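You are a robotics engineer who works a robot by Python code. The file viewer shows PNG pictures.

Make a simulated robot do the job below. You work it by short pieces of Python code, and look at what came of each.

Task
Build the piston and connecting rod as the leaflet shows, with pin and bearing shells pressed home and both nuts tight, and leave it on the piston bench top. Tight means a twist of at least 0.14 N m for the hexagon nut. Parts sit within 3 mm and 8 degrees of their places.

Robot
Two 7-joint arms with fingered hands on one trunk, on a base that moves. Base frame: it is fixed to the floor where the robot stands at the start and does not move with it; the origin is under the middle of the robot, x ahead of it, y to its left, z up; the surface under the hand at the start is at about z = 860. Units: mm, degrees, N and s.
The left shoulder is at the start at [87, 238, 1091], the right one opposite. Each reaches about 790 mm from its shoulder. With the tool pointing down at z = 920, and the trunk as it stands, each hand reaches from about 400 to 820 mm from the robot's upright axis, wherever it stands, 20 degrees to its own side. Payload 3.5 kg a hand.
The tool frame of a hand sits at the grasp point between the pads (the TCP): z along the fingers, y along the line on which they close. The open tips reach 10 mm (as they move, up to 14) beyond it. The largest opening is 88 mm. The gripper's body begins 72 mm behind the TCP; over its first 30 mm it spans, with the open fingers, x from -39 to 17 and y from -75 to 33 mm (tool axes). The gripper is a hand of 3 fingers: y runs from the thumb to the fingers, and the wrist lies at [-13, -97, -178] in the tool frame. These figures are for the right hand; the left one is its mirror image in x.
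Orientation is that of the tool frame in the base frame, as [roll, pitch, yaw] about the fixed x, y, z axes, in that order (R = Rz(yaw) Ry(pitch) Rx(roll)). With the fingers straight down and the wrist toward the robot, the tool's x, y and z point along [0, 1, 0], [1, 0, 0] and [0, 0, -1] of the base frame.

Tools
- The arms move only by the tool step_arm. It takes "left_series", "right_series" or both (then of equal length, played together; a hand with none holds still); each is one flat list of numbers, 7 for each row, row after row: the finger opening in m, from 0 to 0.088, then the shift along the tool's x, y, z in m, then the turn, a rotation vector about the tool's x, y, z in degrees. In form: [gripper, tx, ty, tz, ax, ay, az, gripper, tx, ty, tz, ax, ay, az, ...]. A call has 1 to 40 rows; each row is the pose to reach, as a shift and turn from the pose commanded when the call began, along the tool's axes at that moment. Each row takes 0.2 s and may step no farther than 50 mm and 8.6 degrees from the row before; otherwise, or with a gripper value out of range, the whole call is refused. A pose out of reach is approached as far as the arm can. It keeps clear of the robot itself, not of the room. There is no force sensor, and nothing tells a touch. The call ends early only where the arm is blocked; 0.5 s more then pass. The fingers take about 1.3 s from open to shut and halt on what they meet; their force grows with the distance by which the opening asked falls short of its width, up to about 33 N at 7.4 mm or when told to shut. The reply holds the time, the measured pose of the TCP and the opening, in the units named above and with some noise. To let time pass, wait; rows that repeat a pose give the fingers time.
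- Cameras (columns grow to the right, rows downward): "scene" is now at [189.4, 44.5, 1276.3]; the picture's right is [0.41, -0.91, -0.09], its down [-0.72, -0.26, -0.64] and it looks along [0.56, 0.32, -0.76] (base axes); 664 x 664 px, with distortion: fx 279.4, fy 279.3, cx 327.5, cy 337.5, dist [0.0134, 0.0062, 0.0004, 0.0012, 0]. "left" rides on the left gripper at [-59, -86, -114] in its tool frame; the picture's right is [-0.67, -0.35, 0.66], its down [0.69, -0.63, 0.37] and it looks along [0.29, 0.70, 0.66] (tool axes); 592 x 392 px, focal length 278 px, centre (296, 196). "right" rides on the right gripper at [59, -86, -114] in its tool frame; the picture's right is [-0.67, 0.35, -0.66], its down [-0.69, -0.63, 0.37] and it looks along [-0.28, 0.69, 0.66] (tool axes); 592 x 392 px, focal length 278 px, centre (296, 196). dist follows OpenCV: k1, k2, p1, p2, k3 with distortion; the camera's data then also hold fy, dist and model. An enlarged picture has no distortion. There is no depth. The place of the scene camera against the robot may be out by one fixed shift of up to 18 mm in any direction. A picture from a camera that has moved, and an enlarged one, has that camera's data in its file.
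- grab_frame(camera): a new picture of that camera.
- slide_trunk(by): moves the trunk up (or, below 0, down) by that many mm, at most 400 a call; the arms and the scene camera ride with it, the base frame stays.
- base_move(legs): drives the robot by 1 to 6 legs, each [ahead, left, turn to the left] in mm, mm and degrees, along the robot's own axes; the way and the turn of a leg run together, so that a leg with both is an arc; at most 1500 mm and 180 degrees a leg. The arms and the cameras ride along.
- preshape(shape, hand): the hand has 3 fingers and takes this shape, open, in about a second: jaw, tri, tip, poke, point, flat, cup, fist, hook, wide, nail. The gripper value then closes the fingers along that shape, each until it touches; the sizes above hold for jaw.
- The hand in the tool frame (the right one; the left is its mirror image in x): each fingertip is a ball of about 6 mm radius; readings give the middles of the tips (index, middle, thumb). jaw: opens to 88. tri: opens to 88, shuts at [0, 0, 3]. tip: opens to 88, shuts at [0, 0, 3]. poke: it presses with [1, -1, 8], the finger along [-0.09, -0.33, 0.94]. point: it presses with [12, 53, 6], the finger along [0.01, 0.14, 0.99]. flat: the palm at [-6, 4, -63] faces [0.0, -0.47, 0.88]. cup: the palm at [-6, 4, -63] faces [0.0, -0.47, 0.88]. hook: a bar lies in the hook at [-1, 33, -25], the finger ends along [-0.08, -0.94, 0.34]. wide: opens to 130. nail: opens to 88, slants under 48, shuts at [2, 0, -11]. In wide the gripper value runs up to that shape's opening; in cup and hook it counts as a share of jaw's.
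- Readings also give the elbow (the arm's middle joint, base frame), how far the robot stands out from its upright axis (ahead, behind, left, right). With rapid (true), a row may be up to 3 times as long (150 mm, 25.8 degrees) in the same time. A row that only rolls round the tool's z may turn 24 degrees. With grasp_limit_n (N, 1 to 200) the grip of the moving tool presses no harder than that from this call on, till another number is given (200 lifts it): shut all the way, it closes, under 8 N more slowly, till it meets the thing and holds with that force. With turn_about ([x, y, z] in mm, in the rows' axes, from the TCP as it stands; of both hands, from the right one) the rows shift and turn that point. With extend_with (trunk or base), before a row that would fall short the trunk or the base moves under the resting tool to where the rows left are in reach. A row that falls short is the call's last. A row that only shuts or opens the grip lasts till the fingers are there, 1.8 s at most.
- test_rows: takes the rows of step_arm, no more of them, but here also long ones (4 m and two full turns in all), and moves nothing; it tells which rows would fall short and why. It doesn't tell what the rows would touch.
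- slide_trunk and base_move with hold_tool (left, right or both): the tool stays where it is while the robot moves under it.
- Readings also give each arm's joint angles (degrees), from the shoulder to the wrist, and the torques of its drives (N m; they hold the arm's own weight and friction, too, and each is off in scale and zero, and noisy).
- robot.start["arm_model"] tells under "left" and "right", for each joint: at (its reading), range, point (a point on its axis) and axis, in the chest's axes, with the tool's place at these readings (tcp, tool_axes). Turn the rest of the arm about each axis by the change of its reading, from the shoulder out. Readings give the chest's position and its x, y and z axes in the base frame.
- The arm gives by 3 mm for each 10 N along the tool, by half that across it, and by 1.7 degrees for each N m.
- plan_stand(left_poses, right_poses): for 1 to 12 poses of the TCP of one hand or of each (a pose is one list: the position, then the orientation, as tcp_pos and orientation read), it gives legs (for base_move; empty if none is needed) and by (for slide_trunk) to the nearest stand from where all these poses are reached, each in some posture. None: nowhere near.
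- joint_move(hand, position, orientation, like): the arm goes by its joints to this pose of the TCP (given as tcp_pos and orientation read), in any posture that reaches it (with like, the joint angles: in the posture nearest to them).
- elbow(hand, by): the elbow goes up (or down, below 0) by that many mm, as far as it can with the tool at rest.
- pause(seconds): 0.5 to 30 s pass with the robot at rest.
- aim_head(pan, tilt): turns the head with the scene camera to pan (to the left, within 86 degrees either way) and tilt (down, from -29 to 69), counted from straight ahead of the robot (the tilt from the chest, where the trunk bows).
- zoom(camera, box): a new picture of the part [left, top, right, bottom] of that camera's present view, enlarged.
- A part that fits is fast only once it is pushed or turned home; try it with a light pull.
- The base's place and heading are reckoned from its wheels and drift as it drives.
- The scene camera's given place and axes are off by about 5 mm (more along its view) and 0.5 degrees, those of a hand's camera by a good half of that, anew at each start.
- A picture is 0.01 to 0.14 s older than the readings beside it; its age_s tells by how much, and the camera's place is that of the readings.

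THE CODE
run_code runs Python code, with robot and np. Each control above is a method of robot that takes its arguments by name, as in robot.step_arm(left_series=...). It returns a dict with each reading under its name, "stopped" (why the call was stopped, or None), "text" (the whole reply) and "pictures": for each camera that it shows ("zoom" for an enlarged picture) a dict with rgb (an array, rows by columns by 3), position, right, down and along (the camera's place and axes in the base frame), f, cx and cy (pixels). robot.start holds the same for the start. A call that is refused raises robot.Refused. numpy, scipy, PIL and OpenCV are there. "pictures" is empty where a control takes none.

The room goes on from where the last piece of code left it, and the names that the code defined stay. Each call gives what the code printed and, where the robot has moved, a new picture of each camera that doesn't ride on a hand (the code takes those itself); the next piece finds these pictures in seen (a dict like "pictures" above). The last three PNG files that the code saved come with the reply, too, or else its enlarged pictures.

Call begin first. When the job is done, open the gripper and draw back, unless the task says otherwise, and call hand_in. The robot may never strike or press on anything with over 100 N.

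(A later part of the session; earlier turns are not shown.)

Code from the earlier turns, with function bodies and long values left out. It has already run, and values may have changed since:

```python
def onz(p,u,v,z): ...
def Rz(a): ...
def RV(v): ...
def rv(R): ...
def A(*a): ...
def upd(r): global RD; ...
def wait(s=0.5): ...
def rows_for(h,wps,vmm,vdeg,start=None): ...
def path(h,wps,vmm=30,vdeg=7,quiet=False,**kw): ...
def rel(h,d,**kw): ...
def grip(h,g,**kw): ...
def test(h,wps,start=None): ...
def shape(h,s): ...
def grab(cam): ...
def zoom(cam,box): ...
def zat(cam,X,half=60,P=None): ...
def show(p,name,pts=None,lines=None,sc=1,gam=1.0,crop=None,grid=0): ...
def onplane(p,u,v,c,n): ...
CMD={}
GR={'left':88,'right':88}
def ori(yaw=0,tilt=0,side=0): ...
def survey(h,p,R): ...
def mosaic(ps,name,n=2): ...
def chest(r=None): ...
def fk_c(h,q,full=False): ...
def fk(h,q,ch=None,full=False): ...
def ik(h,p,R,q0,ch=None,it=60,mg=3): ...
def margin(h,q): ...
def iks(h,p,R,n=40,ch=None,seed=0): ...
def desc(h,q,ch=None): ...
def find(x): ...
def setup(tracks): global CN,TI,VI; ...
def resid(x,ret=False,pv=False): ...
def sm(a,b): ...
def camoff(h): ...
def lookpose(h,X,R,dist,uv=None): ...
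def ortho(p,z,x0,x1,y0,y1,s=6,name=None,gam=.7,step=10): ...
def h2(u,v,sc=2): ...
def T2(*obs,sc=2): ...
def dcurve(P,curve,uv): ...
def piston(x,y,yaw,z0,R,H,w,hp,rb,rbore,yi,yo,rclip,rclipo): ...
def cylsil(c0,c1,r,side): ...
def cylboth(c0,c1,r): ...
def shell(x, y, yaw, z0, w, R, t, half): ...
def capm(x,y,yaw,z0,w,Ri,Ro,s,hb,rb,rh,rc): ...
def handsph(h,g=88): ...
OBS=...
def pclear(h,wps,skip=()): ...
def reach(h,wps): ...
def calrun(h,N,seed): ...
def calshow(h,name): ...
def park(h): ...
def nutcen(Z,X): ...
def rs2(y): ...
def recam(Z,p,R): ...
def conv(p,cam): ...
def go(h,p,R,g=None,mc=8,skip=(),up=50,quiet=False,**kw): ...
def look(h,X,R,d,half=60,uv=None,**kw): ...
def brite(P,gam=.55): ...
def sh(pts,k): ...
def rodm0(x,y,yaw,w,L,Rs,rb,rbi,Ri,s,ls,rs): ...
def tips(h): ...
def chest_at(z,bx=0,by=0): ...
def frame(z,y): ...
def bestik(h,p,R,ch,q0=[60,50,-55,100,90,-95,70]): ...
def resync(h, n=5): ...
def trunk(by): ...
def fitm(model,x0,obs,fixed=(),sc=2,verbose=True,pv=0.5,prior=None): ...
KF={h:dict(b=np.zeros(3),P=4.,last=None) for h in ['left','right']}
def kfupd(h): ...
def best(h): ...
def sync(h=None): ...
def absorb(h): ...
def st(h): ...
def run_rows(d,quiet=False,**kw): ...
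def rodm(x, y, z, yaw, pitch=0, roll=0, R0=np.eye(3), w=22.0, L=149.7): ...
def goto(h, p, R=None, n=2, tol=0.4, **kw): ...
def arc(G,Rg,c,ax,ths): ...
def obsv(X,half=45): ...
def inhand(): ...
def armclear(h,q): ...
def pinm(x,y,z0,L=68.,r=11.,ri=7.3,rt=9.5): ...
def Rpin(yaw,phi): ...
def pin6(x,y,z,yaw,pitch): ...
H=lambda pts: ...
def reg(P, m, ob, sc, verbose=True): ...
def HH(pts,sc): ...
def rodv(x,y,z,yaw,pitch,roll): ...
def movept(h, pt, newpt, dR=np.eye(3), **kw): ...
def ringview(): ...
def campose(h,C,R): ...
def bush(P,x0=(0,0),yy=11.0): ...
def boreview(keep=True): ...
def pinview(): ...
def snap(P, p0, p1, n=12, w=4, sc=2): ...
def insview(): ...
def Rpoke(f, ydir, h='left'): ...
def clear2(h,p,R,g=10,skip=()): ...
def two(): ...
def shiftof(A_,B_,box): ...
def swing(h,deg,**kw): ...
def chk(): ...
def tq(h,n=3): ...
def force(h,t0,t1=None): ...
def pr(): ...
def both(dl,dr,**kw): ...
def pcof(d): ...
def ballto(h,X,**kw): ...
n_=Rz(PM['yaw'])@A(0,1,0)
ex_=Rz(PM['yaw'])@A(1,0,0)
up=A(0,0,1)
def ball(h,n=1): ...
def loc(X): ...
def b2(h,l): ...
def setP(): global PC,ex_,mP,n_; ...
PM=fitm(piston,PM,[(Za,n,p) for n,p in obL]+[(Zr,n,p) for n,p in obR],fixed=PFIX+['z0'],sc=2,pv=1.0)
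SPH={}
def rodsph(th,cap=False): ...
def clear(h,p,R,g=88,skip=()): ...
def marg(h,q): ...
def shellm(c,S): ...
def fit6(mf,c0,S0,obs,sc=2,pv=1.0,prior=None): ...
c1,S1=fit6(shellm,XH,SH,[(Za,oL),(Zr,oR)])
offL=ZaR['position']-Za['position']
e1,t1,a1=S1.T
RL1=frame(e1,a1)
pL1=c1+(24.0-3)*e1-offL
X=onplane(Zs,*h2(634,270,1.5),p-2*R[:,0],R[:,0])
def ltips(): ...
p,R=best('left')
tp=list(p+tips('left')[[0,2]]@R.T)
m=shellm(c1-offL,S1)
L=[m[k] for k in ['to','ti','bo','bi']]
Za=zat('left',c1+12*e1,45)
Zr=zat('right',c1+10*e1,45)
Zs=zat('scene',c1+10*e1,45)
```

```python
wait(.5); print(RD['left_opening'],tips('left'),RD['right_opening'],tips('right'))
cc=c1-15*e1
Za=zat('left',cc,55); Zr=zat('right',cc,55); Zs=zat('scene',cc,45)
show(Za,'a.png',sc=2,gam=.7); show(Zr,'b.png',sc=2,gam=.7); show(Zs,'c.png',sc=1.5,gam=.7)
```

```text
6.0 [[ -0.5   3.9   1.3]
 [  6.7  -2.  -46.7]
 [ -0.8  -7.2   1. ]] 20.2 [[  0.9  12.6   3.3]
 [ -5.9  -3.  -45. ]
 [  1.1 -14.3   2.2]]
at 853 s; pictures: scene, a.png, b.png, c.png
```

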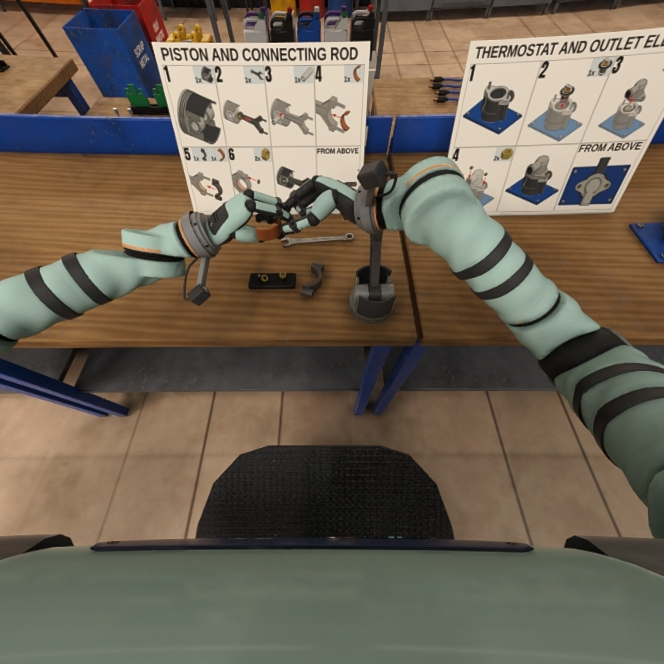

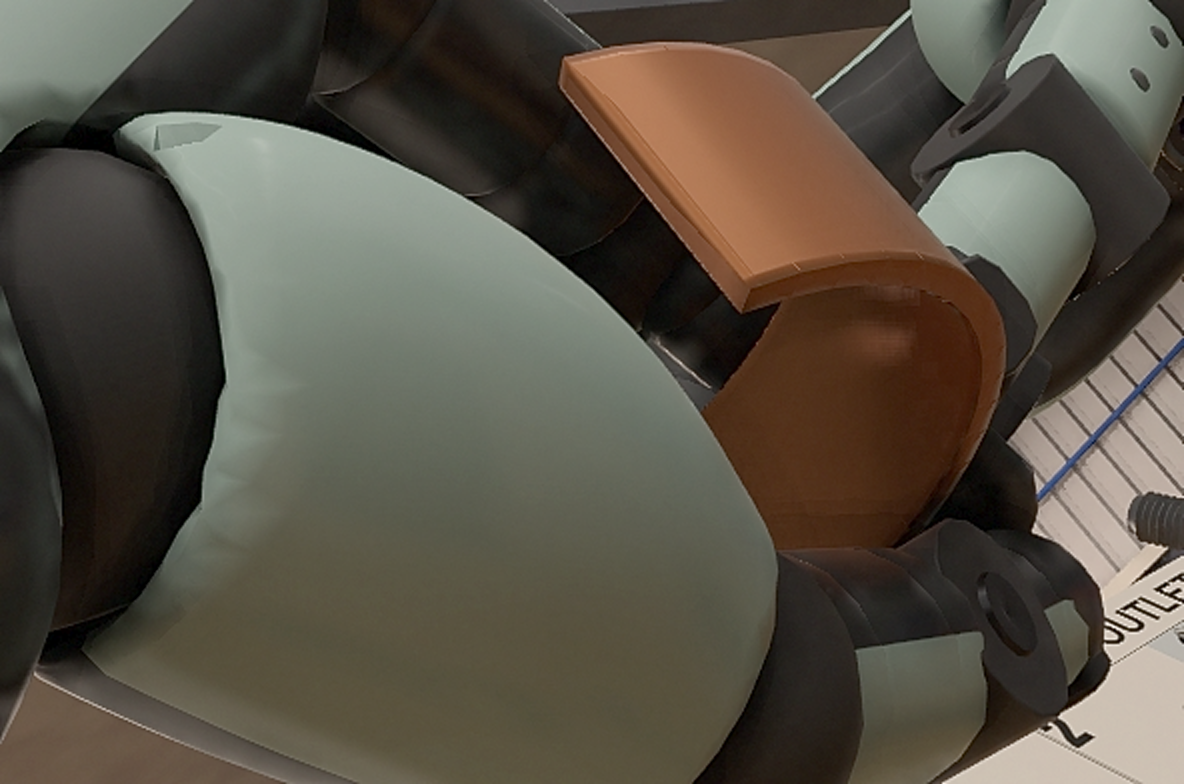

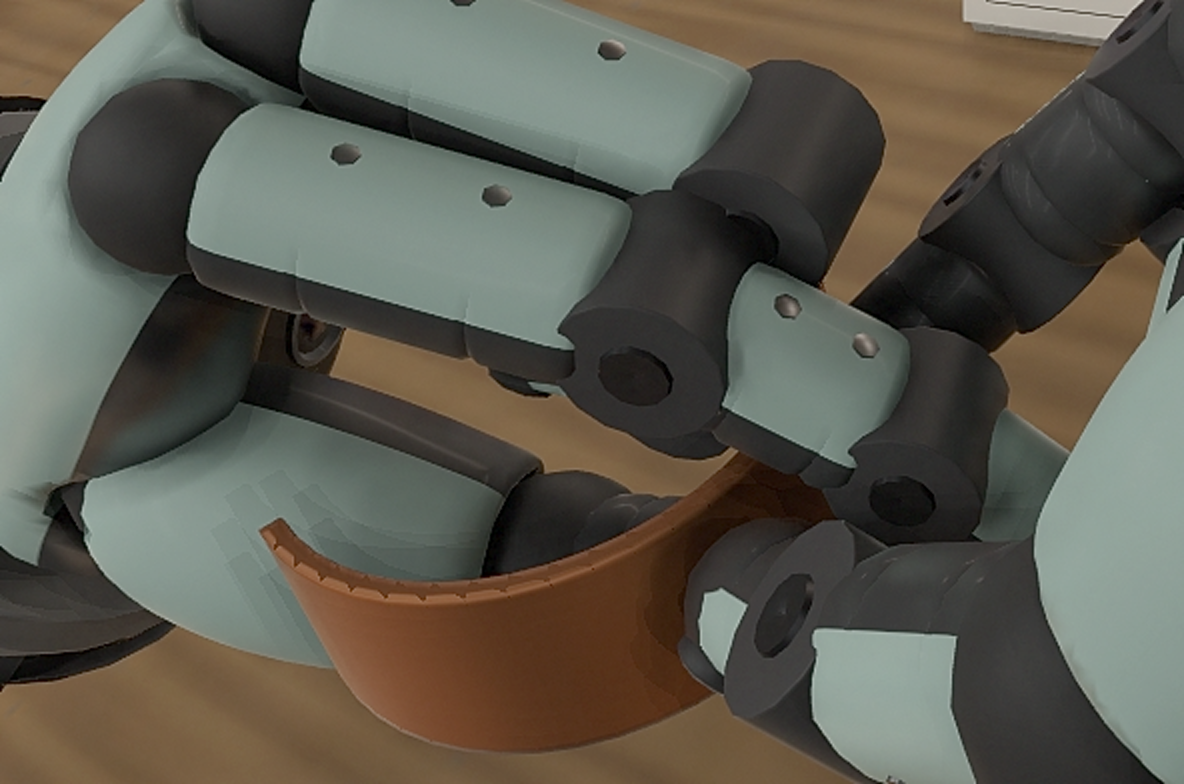

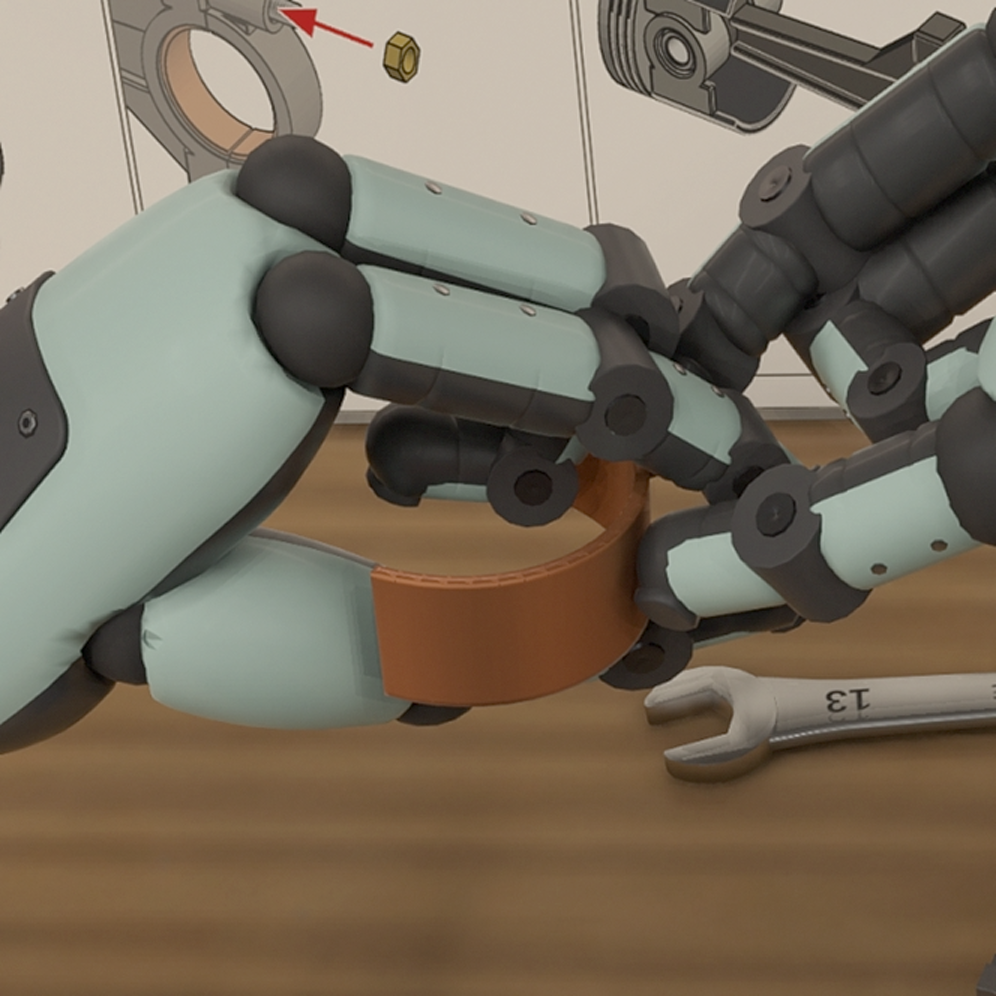

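```python
oL=[('ti0',[(558,85)]),('to0',[(565,58)]),('bi0',[(742,313)]),('bo0',[(752,283)]),('bo',[(850,254),(950,262),(1003,335),(985,440)]),('to',[(680,42)])]
oR=[('to0',[(259,532)]),('ti0',[(279,516)]),('to',[(330,587),(430,602),(560,582),(680,522)]),('bo',[(420,737),(530,752),(680,715)])]
c2,S2=fit6(shellm,c1-22*e1,S1@RV(A(0,-10,-20)),[(Za,oL),(Zr,oR)])
p,R=best('left'); print('in left tool',R.T@(c2-p),'\n',R.T@S2); print(c2,S2)
m=shellm(c2,S2)
for k in ['to0','bo0','to1','bo1']: print(k,R.T@(m[k]-p))
print('crown',R.T@(c2+24*S2[:,0]-p))
pr_,Rr_=best('right'); X=(pr_+tips('right')@Rr_.T); print('right tips in shell frame',(X-c2)@S2, np.hypot(*((X-c2)@S2)[:,:2].T),'in left tool',(X-p)@R)
X=p+tips('left')@R.T; print('left tips in shell',(X-c2)@S2)
L=[m[k] for k in ['to','ti','bo','bi']]
show(Zr,'b.png',sc=2,gam=.7,lines=L); show(Zs,'c.png',sc=1.5,gam=.7,lines=L)
```

```text
x=0.18(0.73), y=0.31(0.86), z=-8.97(0.83), a=1.39(0.40), b=-7.60(0.30), c=-15.83(0.47)
rms [('ti0', 0.09), ('to0', 0.05), ('bi0', 0.13), ('bo0', 0.07), ('bo', 0.18), ('to', 0.02), ('to0', 0.14), ('ti0', 0.1), ('to', 0.1), ('bo', 0.18)] views [[0.1, 0.1, -0.7], [-0.1, -0.1, 0.7]]
in left tool [ -0.26  -7.83 -39.72] 
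 [[-0.58  0.81  0.07]
 [ 0.28  0.11  0.95]
 [ 0.77  0.57 -0.29]]
[ 464.14  -40.35 1059.25] [[-0.33  0.94  0.1 ]
 [-0.94 -0.32 -0.12]
 [-0.08 -0.13  0.99]]
to0 [-20.25  -1.85 -55.92]
bo0 [-21.55 -18.93 -50.72]
to1 [ 20.23   3.66 -27.65]
bo1 [ 18.93 -13.42 -22.46]
crown [-14.06  -1.16 -21.25]
right tips in shell frame [[13.63 24.76  3.28]
 [59.76 35.62 22.67]
 [29.4   2.96  2.28]] [28.26 69.57 29.55] in left tool [[ 12.32   1.84 -16.1 ]
 [ -3.95  34.37  19.95]
 [-14.59   2.85 -16.08]]
left tips in shell [[ 34.96  24.44  -0.73]
 [ -7.75   2.35   8.09]
 [ 31.82  22.8  -11.26]]
at 853 s; pictures: b.png, c.png
```

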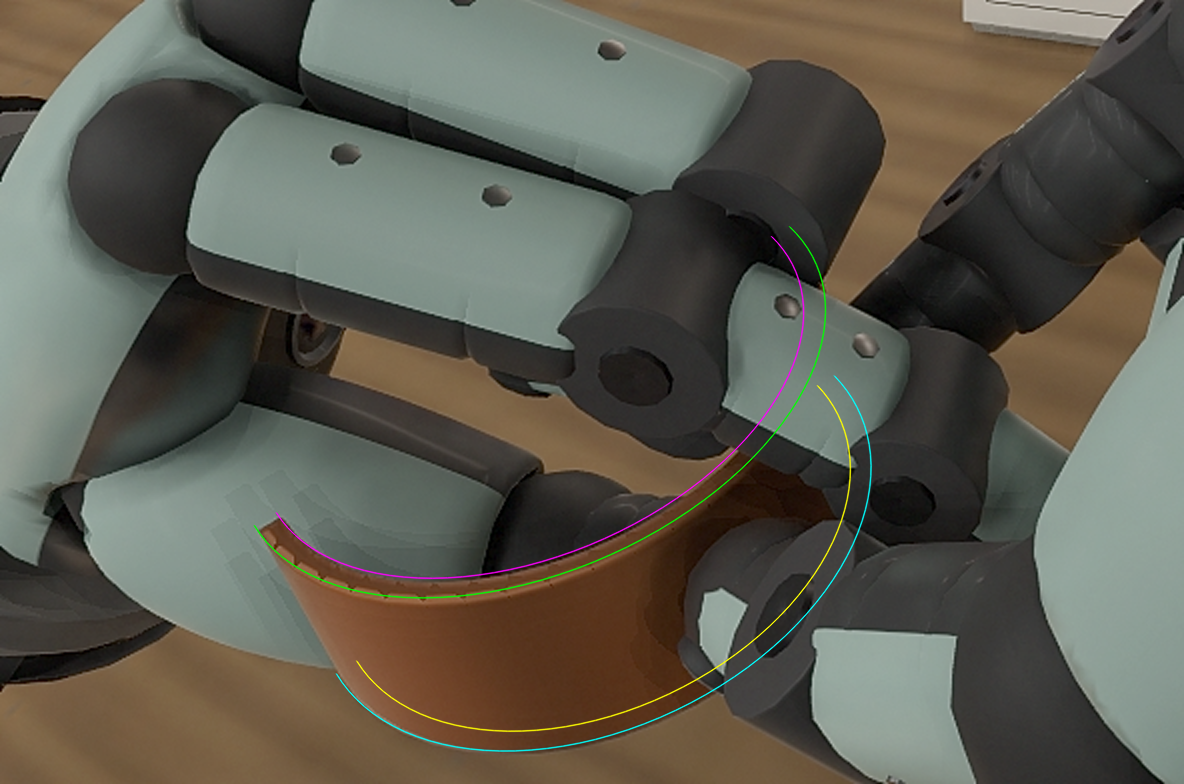

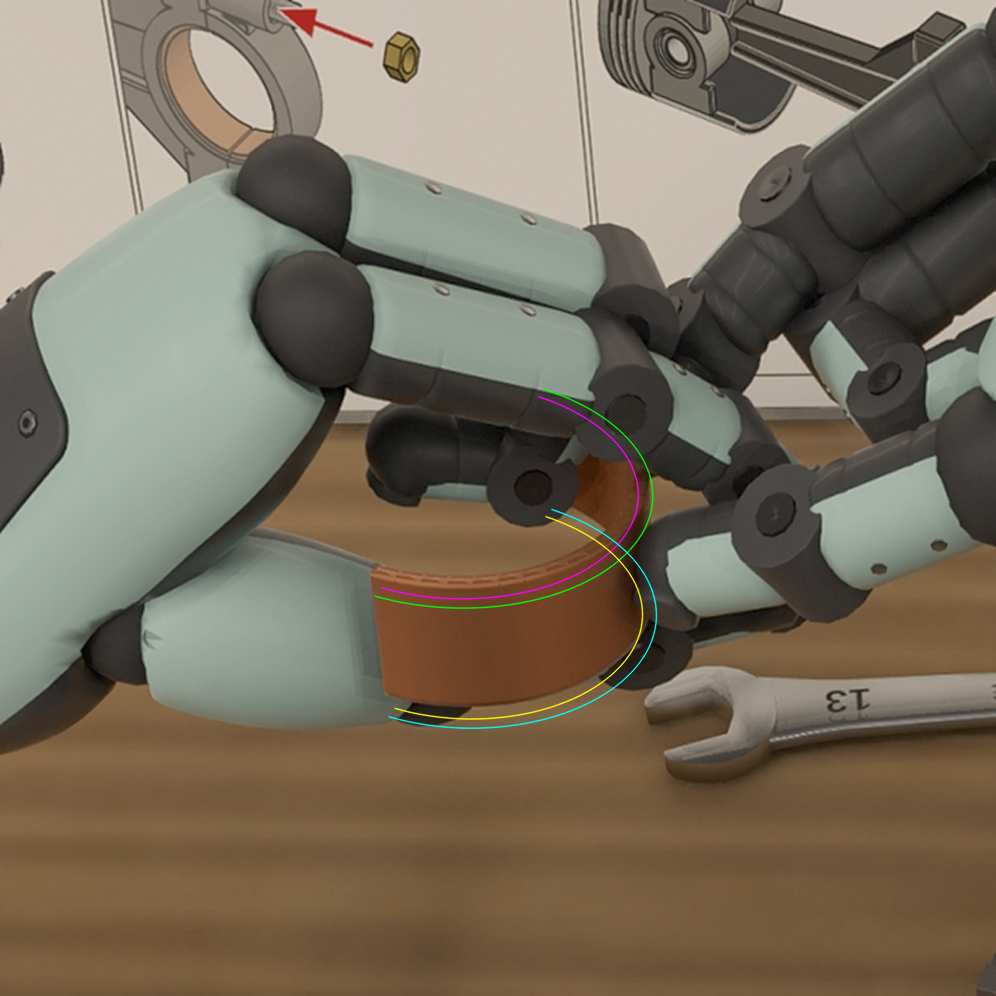

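```python
d1=A(20,160,-20); d2=A(35,185,-103)
W={h:[(CMD[h][0]+d1,None,None),(CMD[h][0]+d2,None,None)] for h in ['left','right']}
for h in W: print(h,test(h,W[h])[:60],pclear(h,W[h]))
q,ok=ik('right',CMD['right'][0]+d2,CMD['right'][1],np.array(RD['right_joint angles'])); print(desc('right',q),armclear('right',q))
q,ok=ik('left',CMD['left'][0]+d2,CMD['left'][1],np.array(RD['left_joint angles'])); print(desc('left',q),armclear('left',q))
print({h:len(rows_for(h,W[h],8,2)) for h in W}, GR)
```

```text
left every row is in reach
left fingertips at the last pose, as n (16.9, 'table')
right right hand would fall short: row 1, 2 (row 1: the arm would  (40.8, 'rod')
q [58, 0, -44, 69, 59, -36, 70] mg 23 elbow [290, -302, 988] wrist [456, -69, 1020] (37.6, 'piston')
q [40, 62, -53, 72, -13, 79, 35] mg 70 elbow [209, 347, 1055] wrist [466, 304, 933] (22.8, 'table')
{'left': 32, 'right': 32} {'left': 0, 'right': 0}
at 853 s; pictures: scene
```

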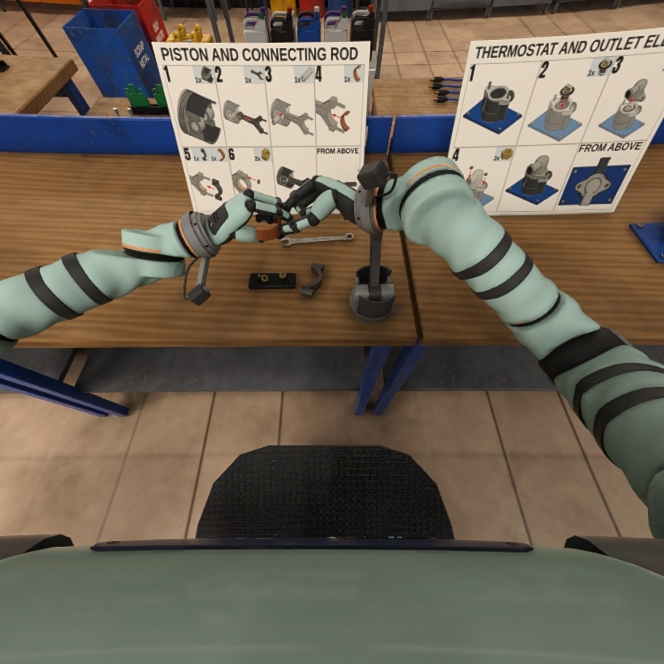

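```python
def series(h,rows):
    p0,R0=CMD[h]; o=[]
    for p,R,g in rows: o+=[(GR[h] if g is None else g)/1000,*(R0.T@(p-p0)/1000),*rv(R0.T@R)]
    return [float(x) for x in o]
RW={h:rows_for(h,W[h],8,2) for h in W}; print(RW['left'][0], rv(Rz(10)))
t=robot.test_rows(left_series=series('left',RW['left']),right_series=series('right',RW['right'])); print(t['text'][:600])
```

```text
(array([ 475.62,  -71.04, 1046.46]), array([[ 0.96,  0.11,  0.25],
       [ 0.28, -0.41, -0.87],
       [ 0.01,  0.9 , -0.43]]), 0) [ 0.  0. 10.]
every row is in reach
left fingertips at the last pose, as now bent (base frame): [[465.0, 423.0, 949.0], [450.0, 469.0, 965.0], [462.0, 428.0, 940.0]]
right fingertips at the last pose, as now bent (base frame): [[468.0, 445.0, 956.0], [474.0, 396.0, 968.0], [444.0, 433.0, 956.0]]
at 853 s; pictures: scene
```

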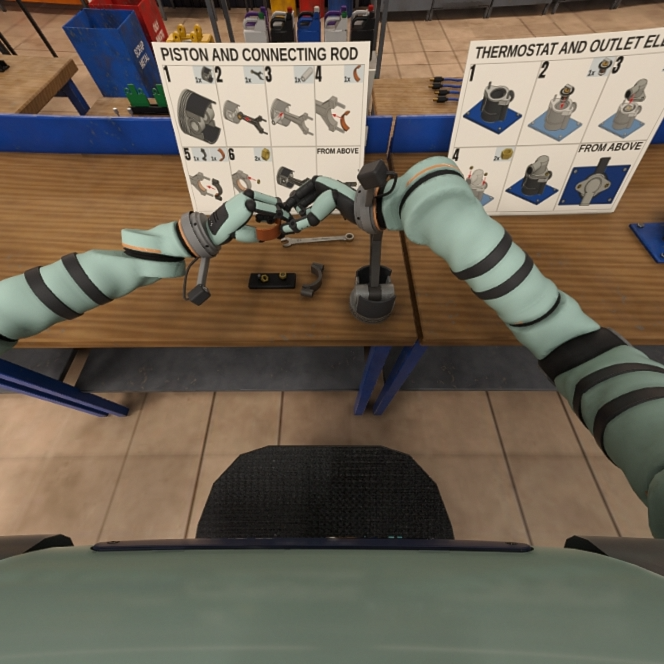

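```python
P0={h:CMD[h][0].copy() for h in W}
run_rows({h:rows_for(h,[(P0[h]+d1,None,None)],8,2) for h in W}); wait(.5)
print(desc('right',np.array(RD['right_joint angles'])),armclear('right',np.array(RD['right_joint angles'])),RD['right_opening'],RD['left_opening'])
q,ok=ik('right',P0['right']+d2,CMD['right'][1],np.array(RD['right_joint angles'])); print(desc('right',q),armclear('right',q))
cc=c2+d1; Za=zat('left',cc,55); Zr=zat('right',cc,55); mosaic([Za,Zr],'a.png')
```

```text
left p [ 494.96   82.64 1029.36] z [ 0.25 -0.87 -0.42] y [ 0.11 -0.41  0.91] open 1.4 err [0.22 1.48 1.89] filt [0.3  1.3  1.95] [-0.21 -0.2  -0.2 ] q [41, 72, -49, 92, -3, 64, 43]
right p [ 490.99   92.36 1039.18] z [-0.23  0.88 -0.42] y [0.97 0.26 0.  ] open 16.7 err [-1.24  0.7  -0.87] filt [-0.99  0.63 -0.99] [-0.07 -0.13  0.1 ] q [65, 12, -48, 87, 58, -45, 94]
q [65, 12, -48, 87, 58, -45, 94] mg 35 elbow [324, -347, 1027] wrist [438, -95, 1104] (86.2, 'piston') 16.0 1.4
q [63, 6, -54, 70, 58, -29, 80] mg 29 elbow [312, -318, 1013] wrist [456, -69, 1020] (42.0, 'piston')
at 859 s; pictures: scene, a.png
```

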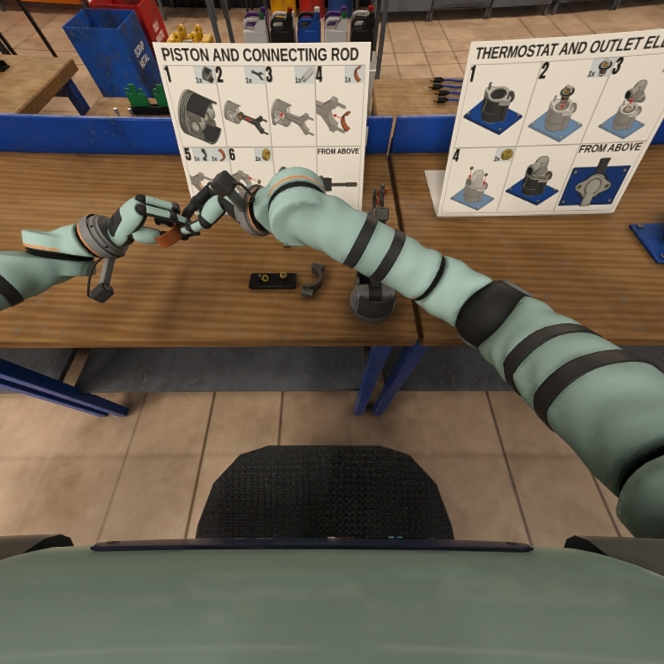

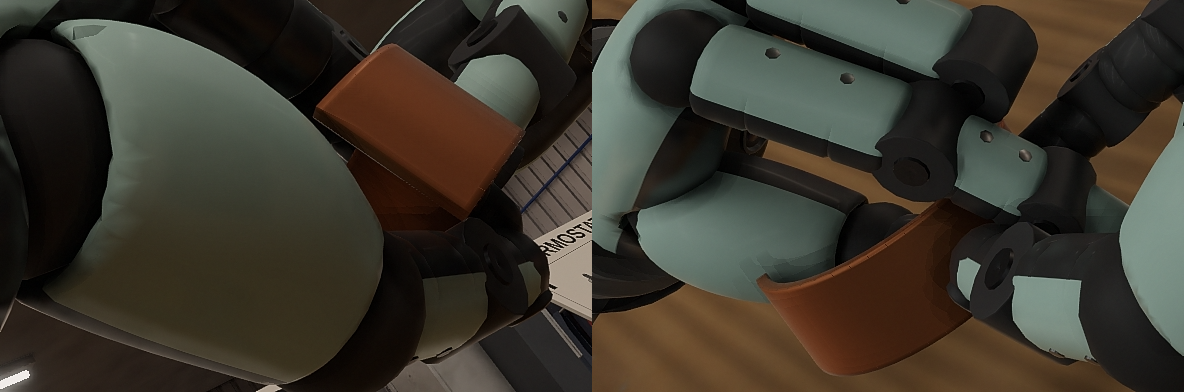

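```python
run_rows({h:rows_for(h,[(P0[h]+d2,None,None)],14,2) for h in W},quiet=True)
grip('right',34); rel('right',-50*CMD['right'][1][:,2]+A(0,0,20),vmm=20)
cc=c2+d2; Za=zat('left',cc,55); Zr=zat('right',cc,55); Zs=zat('scene',cc,45)
show(Za,'a.png',sc=2,gam=.7); show(Zr,'b.png',sc=2,gam=.7); show(Zs,'c.png',sc=1.5,gam=.7)
```

```text
right p [507.13 117.06 956.14] z [-0.23  0.88 -0.42] y [0.97 0.26 0.  ] open 33.3 err [ 0.61  0.47 -1.17] filt [ 0.14  0.34 -1.03] [-0.07 -0.13  0.1 ] q [62, 6, -54, 71, 58, -30, 80]
right p [517.99  73.59 996.9 ] z [-0.23  0.88 -0.42] y [0.97 0.26 0.  ] open 33.8 err [-1.18  1.09 -1.26] filt [-0.62  0.78 -1.16] [-0.07 -0.13  0.1 ] q [63, 14, -51, 80, 64, -36, 82]
at 863 s; pictures: scene, a.png, b.png, c.png
```

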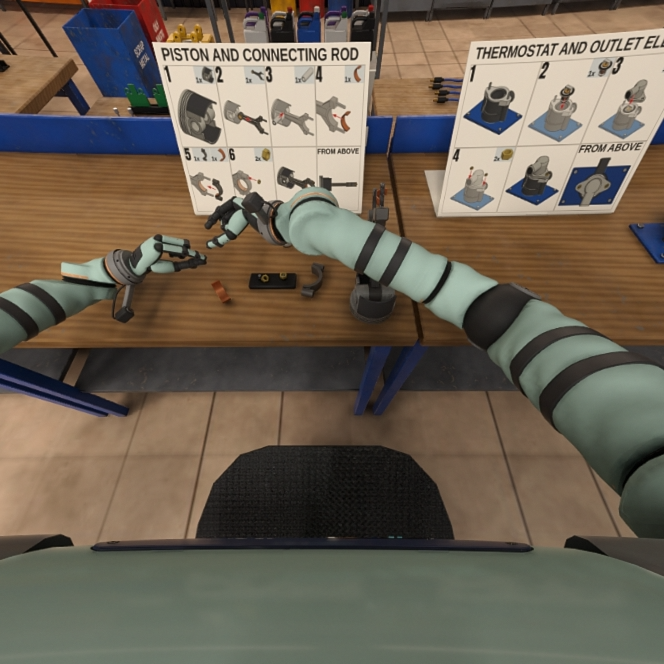

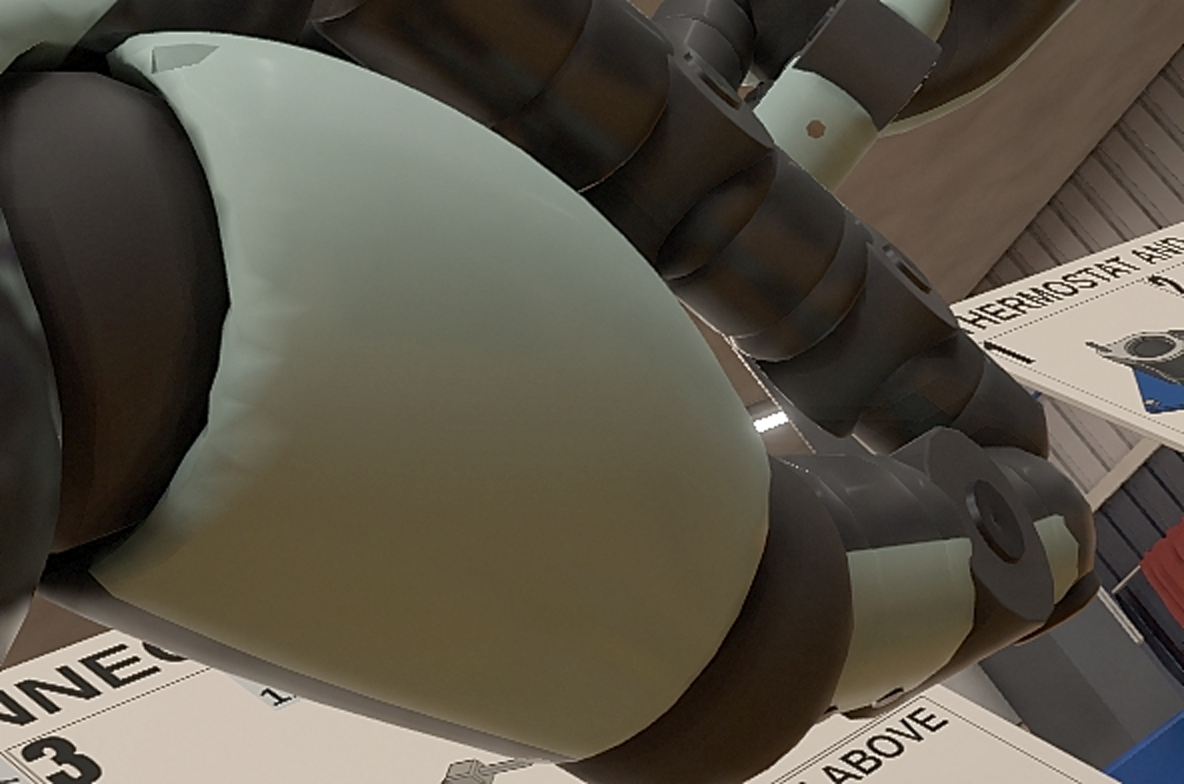

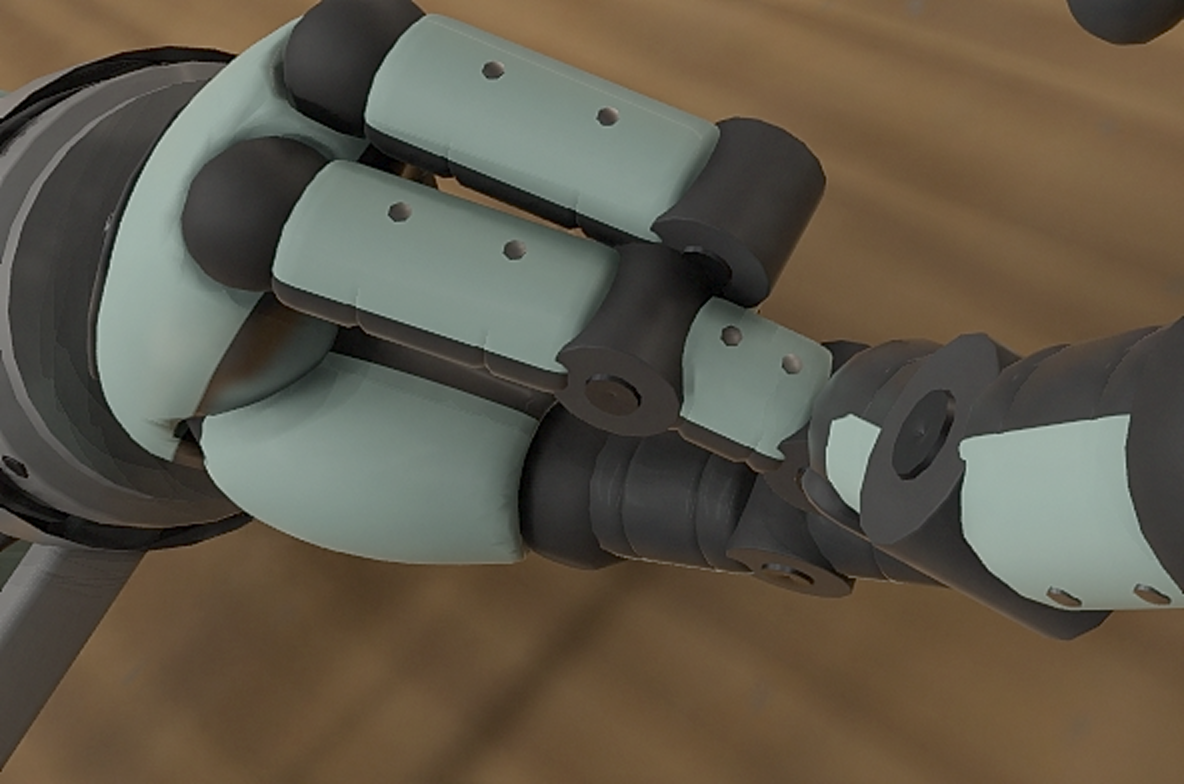

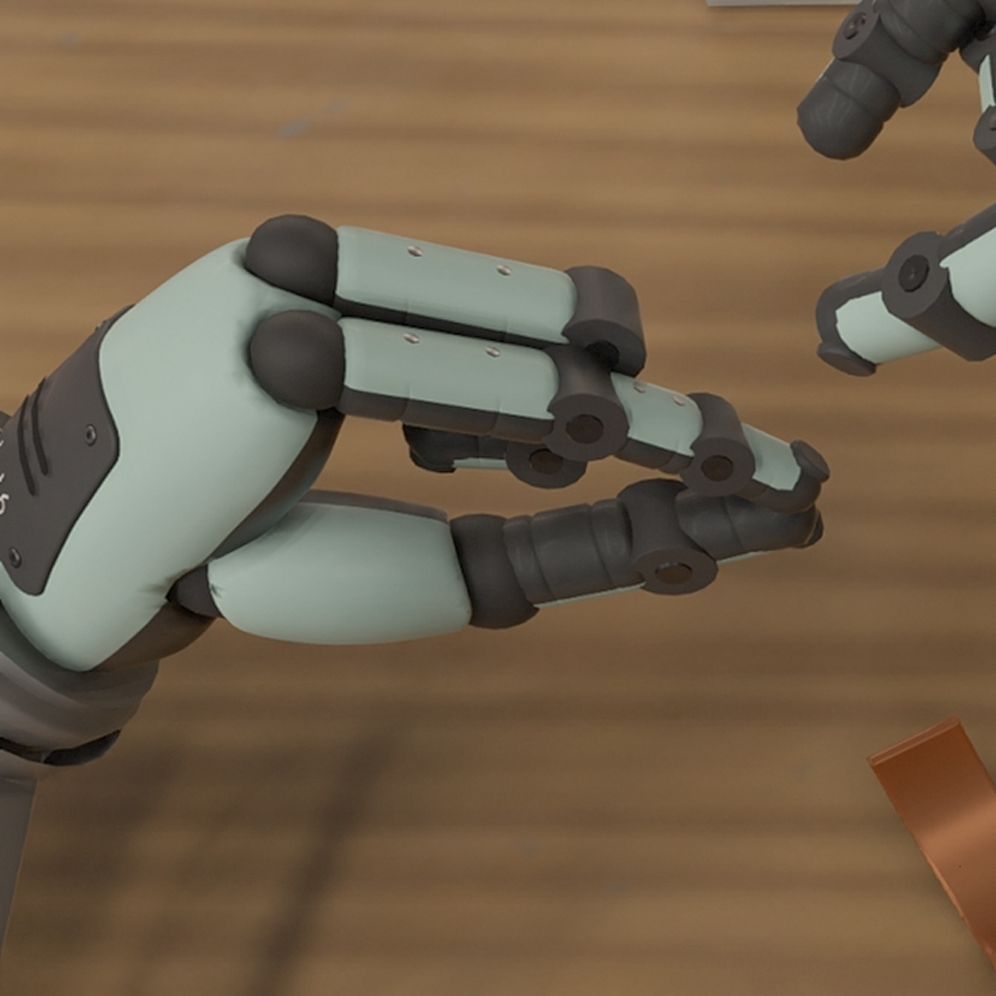

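```python
Sc=grab('scene'); print(onz(Sc,221,292,868))
PM['yaw']=-1.0; setP(); SPH['rod']=rodsph(39)
wr=[(A(480,20,1110),None,None),(A(440,-200,1130),None,None),(A(470,-340,1050),frame(n_-.3*up,ex_),None)]
print(test('right',wr)[:50],pclear('right',wr)); path('right',wr)
shape('right','jaw'); shape('left','jaw'); grip('left',30)
cS=onz(Sc,221,292,868); OBS['sh1']=('cyl',cS[0],cS[1],27,885)
Rp=frame(A(0.27,-.77,-.58),A(.906,0,.42))
go('left',cS+A(-30,50,60),Rp,30); wait(.6); Z1=zat('left',cS,40); show(Z1,'a.png',sc=2,gam=.8)
```

```text
[493.21  93.41 868.  ]
every row is in reach
right fingertips at the last (58.1, 'rod')
right p [ 468.45 -338.06 1049.21] z [ 0.02  0.96 -0.29] y [ 1.   -0.02  0.  ] open 34.0 err [-1.78  2.23 -0.7 ] filt [-1.55  1.94 -0.79] [-0.1  -0.11  0.12] q [14, 64, -6, 116, 116, -38, 50]
left p [509.5  106.67 946.89] z [ 0.25 -0.87 -0.42] y [ 0.11 -0.41  0.91] open 29.0 err [-0.56 -0.3   2.99] filt [-0.16  0.32  2.48] [-0.11 -0.17 -0.2 ] q [40, 62, -52, 73, -13, 78, 35]
left p [462.91 143.39 930.1 ] z [ 0.27 -0.77 -0.58] y [ 0.91 -0.    0.42] open 29.3 err [-0.34 -0.12  2.  ] filt [-0.3  -0.03  2.1 ] [-0.13  0.08 -0.16] q [16, 83, -40, 112, 46, 17, 60]
at 875 s; pictures: scene, a.png
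```

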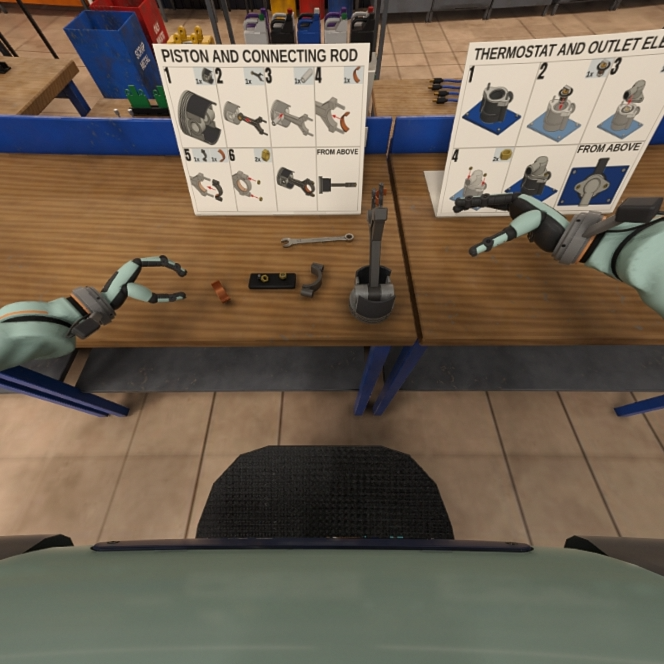

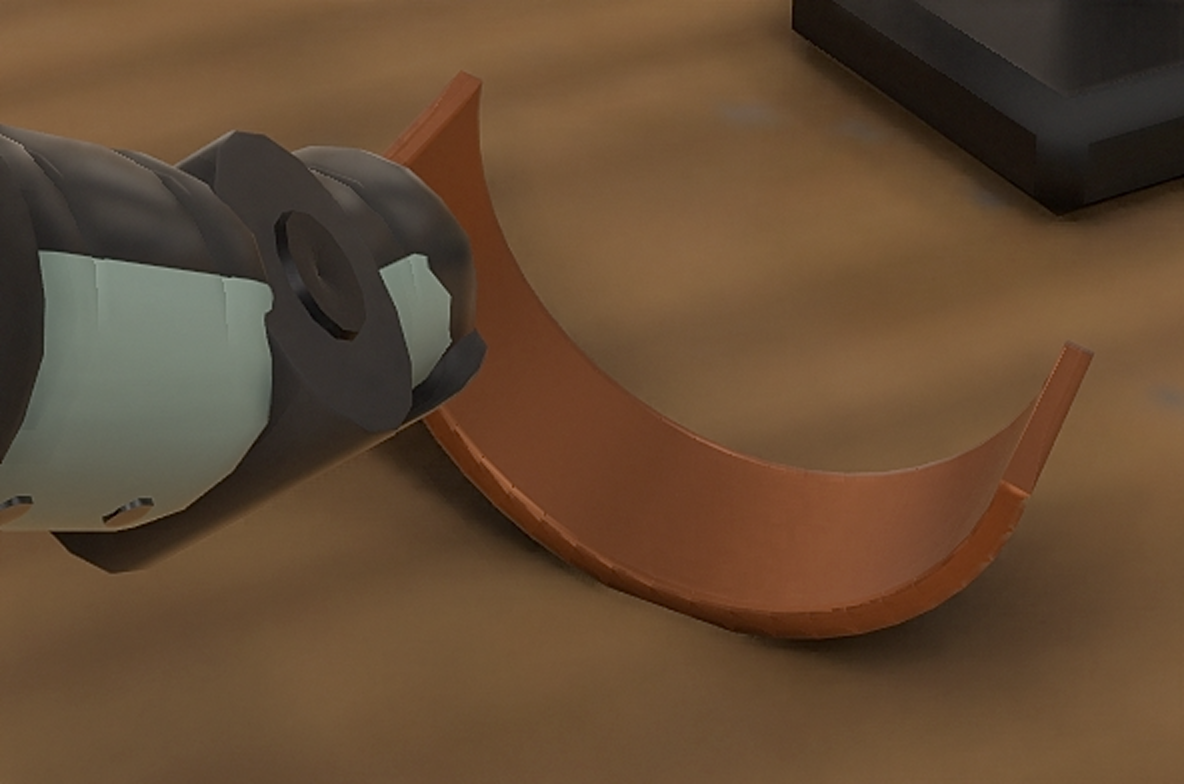

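```python
o1=[('ti1',[(1003,481)]),('to1',[(1031,495)]),('bi1',[(1066,341)]),('bo1',[(1094,353)]),('bo0',[(461,70)]),('bi0',[(482,80)]),('bi',[(490,205),(560,330),(700,437),(860,473),(980,447)]),('to',[(470,480),(560,553),(820,639),(940,606),(1005,550)])]
S0=np.array([A(0,0,-1),A(-1,0,0),A(0,1,0)]).T
c1,S1=fit6(shellm,A(493,93,884),S0,[(Z1,o1)]); print(c1,S1)
def wallgrasp(c,S,phi,gam,ax=0.):
    # pinch at phi deg from the crown toward end 1; thumb outside; hand leans gam deg from the tangent toward +a
    e,t,a=S.T; r=np.cos(np.radians(phi))*e+np.sin(np.radians(phi))*t; tau=-np.sin(np.radians(phi))*e+np.cos(np.radians(phi))*t
    R=frame(-(np.cos(np.radians(gam))*tau+np.sin(np.radians(gam))*a),-r)
    return c+23.9*r+ax*a-R@A(2,-0.5,3),R
pg,Rg=wallgrasp(c1,S1,65,52); print(pg,Rg,clear('left',pg,Rg,10,skip=('sh1',)))
print(test('left',[(pg-30*Rg[:,2],Rg,10),(pg,Rg,10)])[:80])
go('left',pg-32*Rg[:,2],Rg,10,mc=2); wait(.6); print(tips('left')); Z2=zat('left',c1-8*up,40); m=shellm(c1,S1)
show(Z2,'a.png',sc=2,gam=.8,lines=[m[k] for k in ['to','bi']])
```

```text
x=-9.16(0.33), y=-3.85(0.30), z=0.63(0.32), a=-34.69(0.27), b=-3.72(0.32), c=-10.94(0.25)
rms [('ti1', 0.07), ('to1', 0.07), ('bi1', 0.15), ('bo1', 0.09), ('bo0', 0.1), ('bi0', 0.05), ('bi', 0.12), ('to', 0.18)] views []
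[483.84  89.15 884.63] [[ 0.16 -0.81 -0.57]
 [ 0.12 -0.56  0.82]
 [-0.98 -0.2   0.  ]]
[466.03  78.21 873.51] [[ 0.03  0.66  0.75]
 [ 0.77  0.46 -0.44]
 [-0.63  0.59 -0.5 ]] (-8.9, 'table')
every row is in reach
left fingertips at the last pose, as now bent (base frame)
left p [441.81  92.04 891.9 ] z [ 0.75 -0.43 -0.5 ] y [0.66 0.46 0.59] open 9.8 err [-0.31 -0.11  2.5 ] filt [-0.27 -0.13  2.4 ] [0.07 0.3  0.09] q [-15, 5, -3, 124, 19, -18, 35]
[[ -4.4  11.2   3.5]
 [  8.9  10.5   3. ]
 [  0.1 -12.5   2.8]]
at 878 s; pictures: scene, a.png
```

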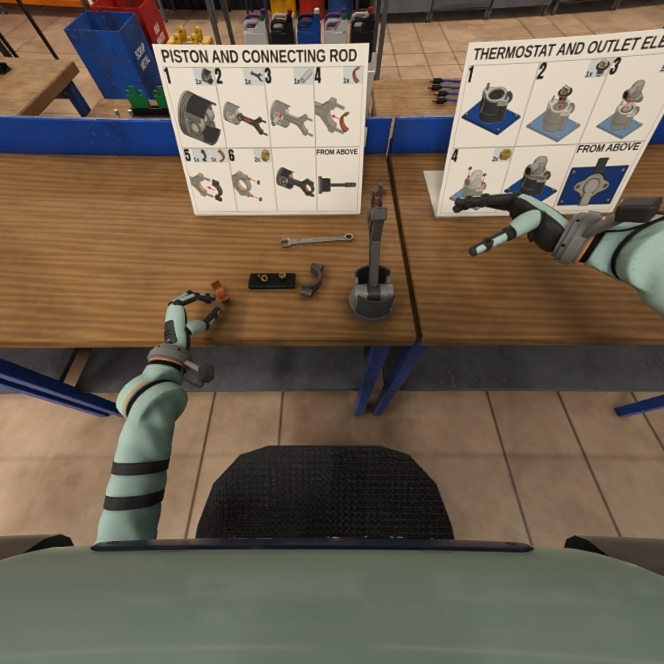

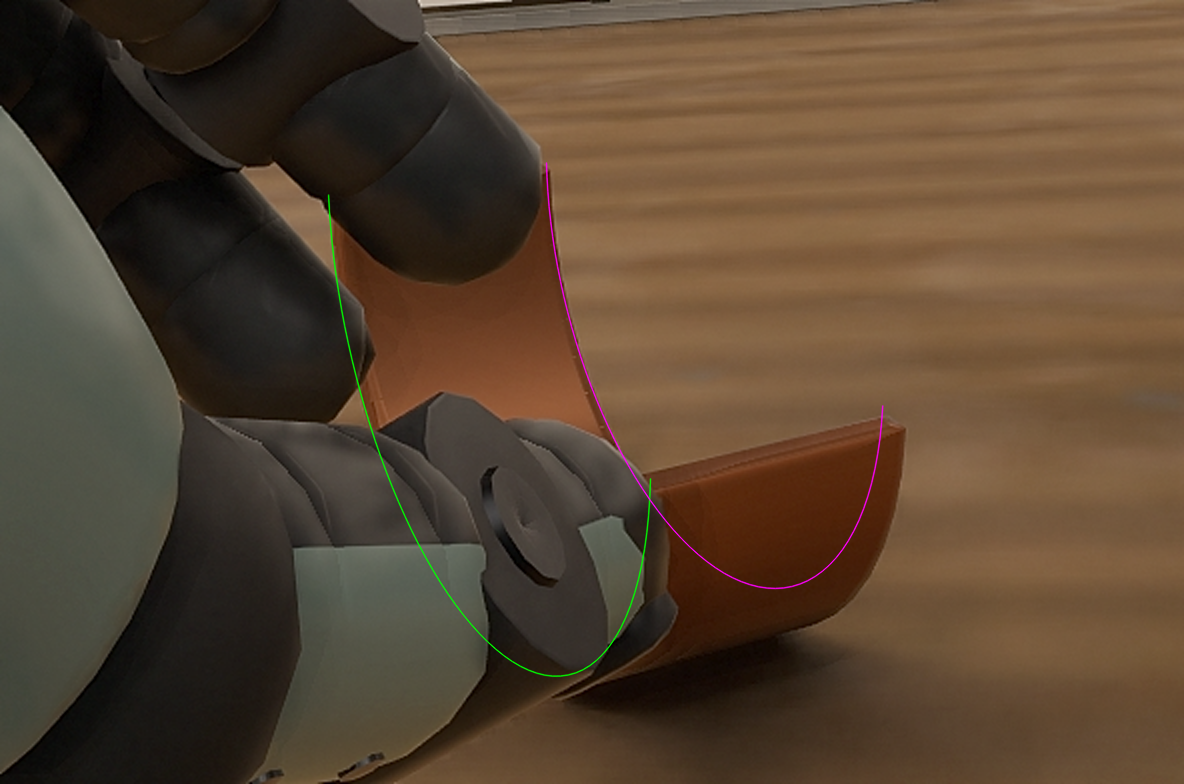

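```python
o2=[('bo1',[(906,427)]),('bi1',[(885,416)]),('bi0',[(549,168)]),('bo',[(895,500),(868,570)]),('bi',[(565,300),(600,425)])]
c1,S1=fit6(shellm,c1,S1,[(Z1,o1),(Z2,o2)]); print(c1,S1)
Z2R=reg(Z2,shellm(c1,S1),o2,2); offL=Z2R['position']-Z2['position']
pg,Rg=wallgrasp(c1,S1,72.5,45); pg=pg+0.8*Rg[:,1]; print(pg,clear('left',pg,Rg,8,skip=('sh1',)))
# come down along the wall's tangent so that the end passes between thumb and fingers
e,t,a=S1.T; tau=-np.sin(np.radians(80))*e+np.cos(np.radians(80))*t
path('left',[(pg-offL-KF['left']['b']+22*tau+5*a,Rg,10)],vmm=10); wait(.6)
p,R=best('left'); print('tips',(p+offL+tips('left')@R.T-c1)@S1)
Z3=zat('left',c1-8*up+10*t,35); m=shellm(c1-offL,S1); show(Z3,'a.png',sc=2,gam=.8,lines=[m[k] for k in ['to','bi','bo']]); show(zat('scene',c1,40),'b.png',sc=1.2,gam=.8)
```

```text
x=-0.47(0.94), y=-0.17(0.72), z=-0.17(0.76), a=-0.07(0.22), b=-0.20(0.26), c=-0.09(0.21)
rms [('ti1', 0.09), ('to1', 0.09), ('bi1', 0.15), ('bo1', 0.1), ('bo0', 0.08), ('bi0', 0.04), ('bi', 0.11), ('to', 0.18), ('bo1', 0.12), ('bi1', 0.1), ('bi0', 0.08), ('bo', 0.04), ('bi', 0.25)] views [[-0.5, -0.1, -0.1], [0.5, 0.1, 0.1]]
[483.37  88.99 884.46] [[ 0.16 -0.8  -0.57]
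 [ 0.12 -0.56  0.82]
 [-0.98 -0.2   0.01]]
reg left [0.4  0.09 0.18] 0.14
[465.32  77.31 876.62] (3.1, 'table')
left p [455.69  76.94 897.25] z [ 0.68 -0.38 -0.63] y [0.72 0.5  0.48] open 9.8 err [-0.04  0.84  2.95] filt [-0.21  0.41  2.6 ] [ 0.09  0.1  -0.01] q [-10, -6, -1, 128, 14, -40, 40]
tips [[-22.42  15.57   0.33]
 [-13.6   13.51  10.11]
 [-12.75  37.36   4.04]]
at 879 s; pictures: scene, a.png, b.png
```

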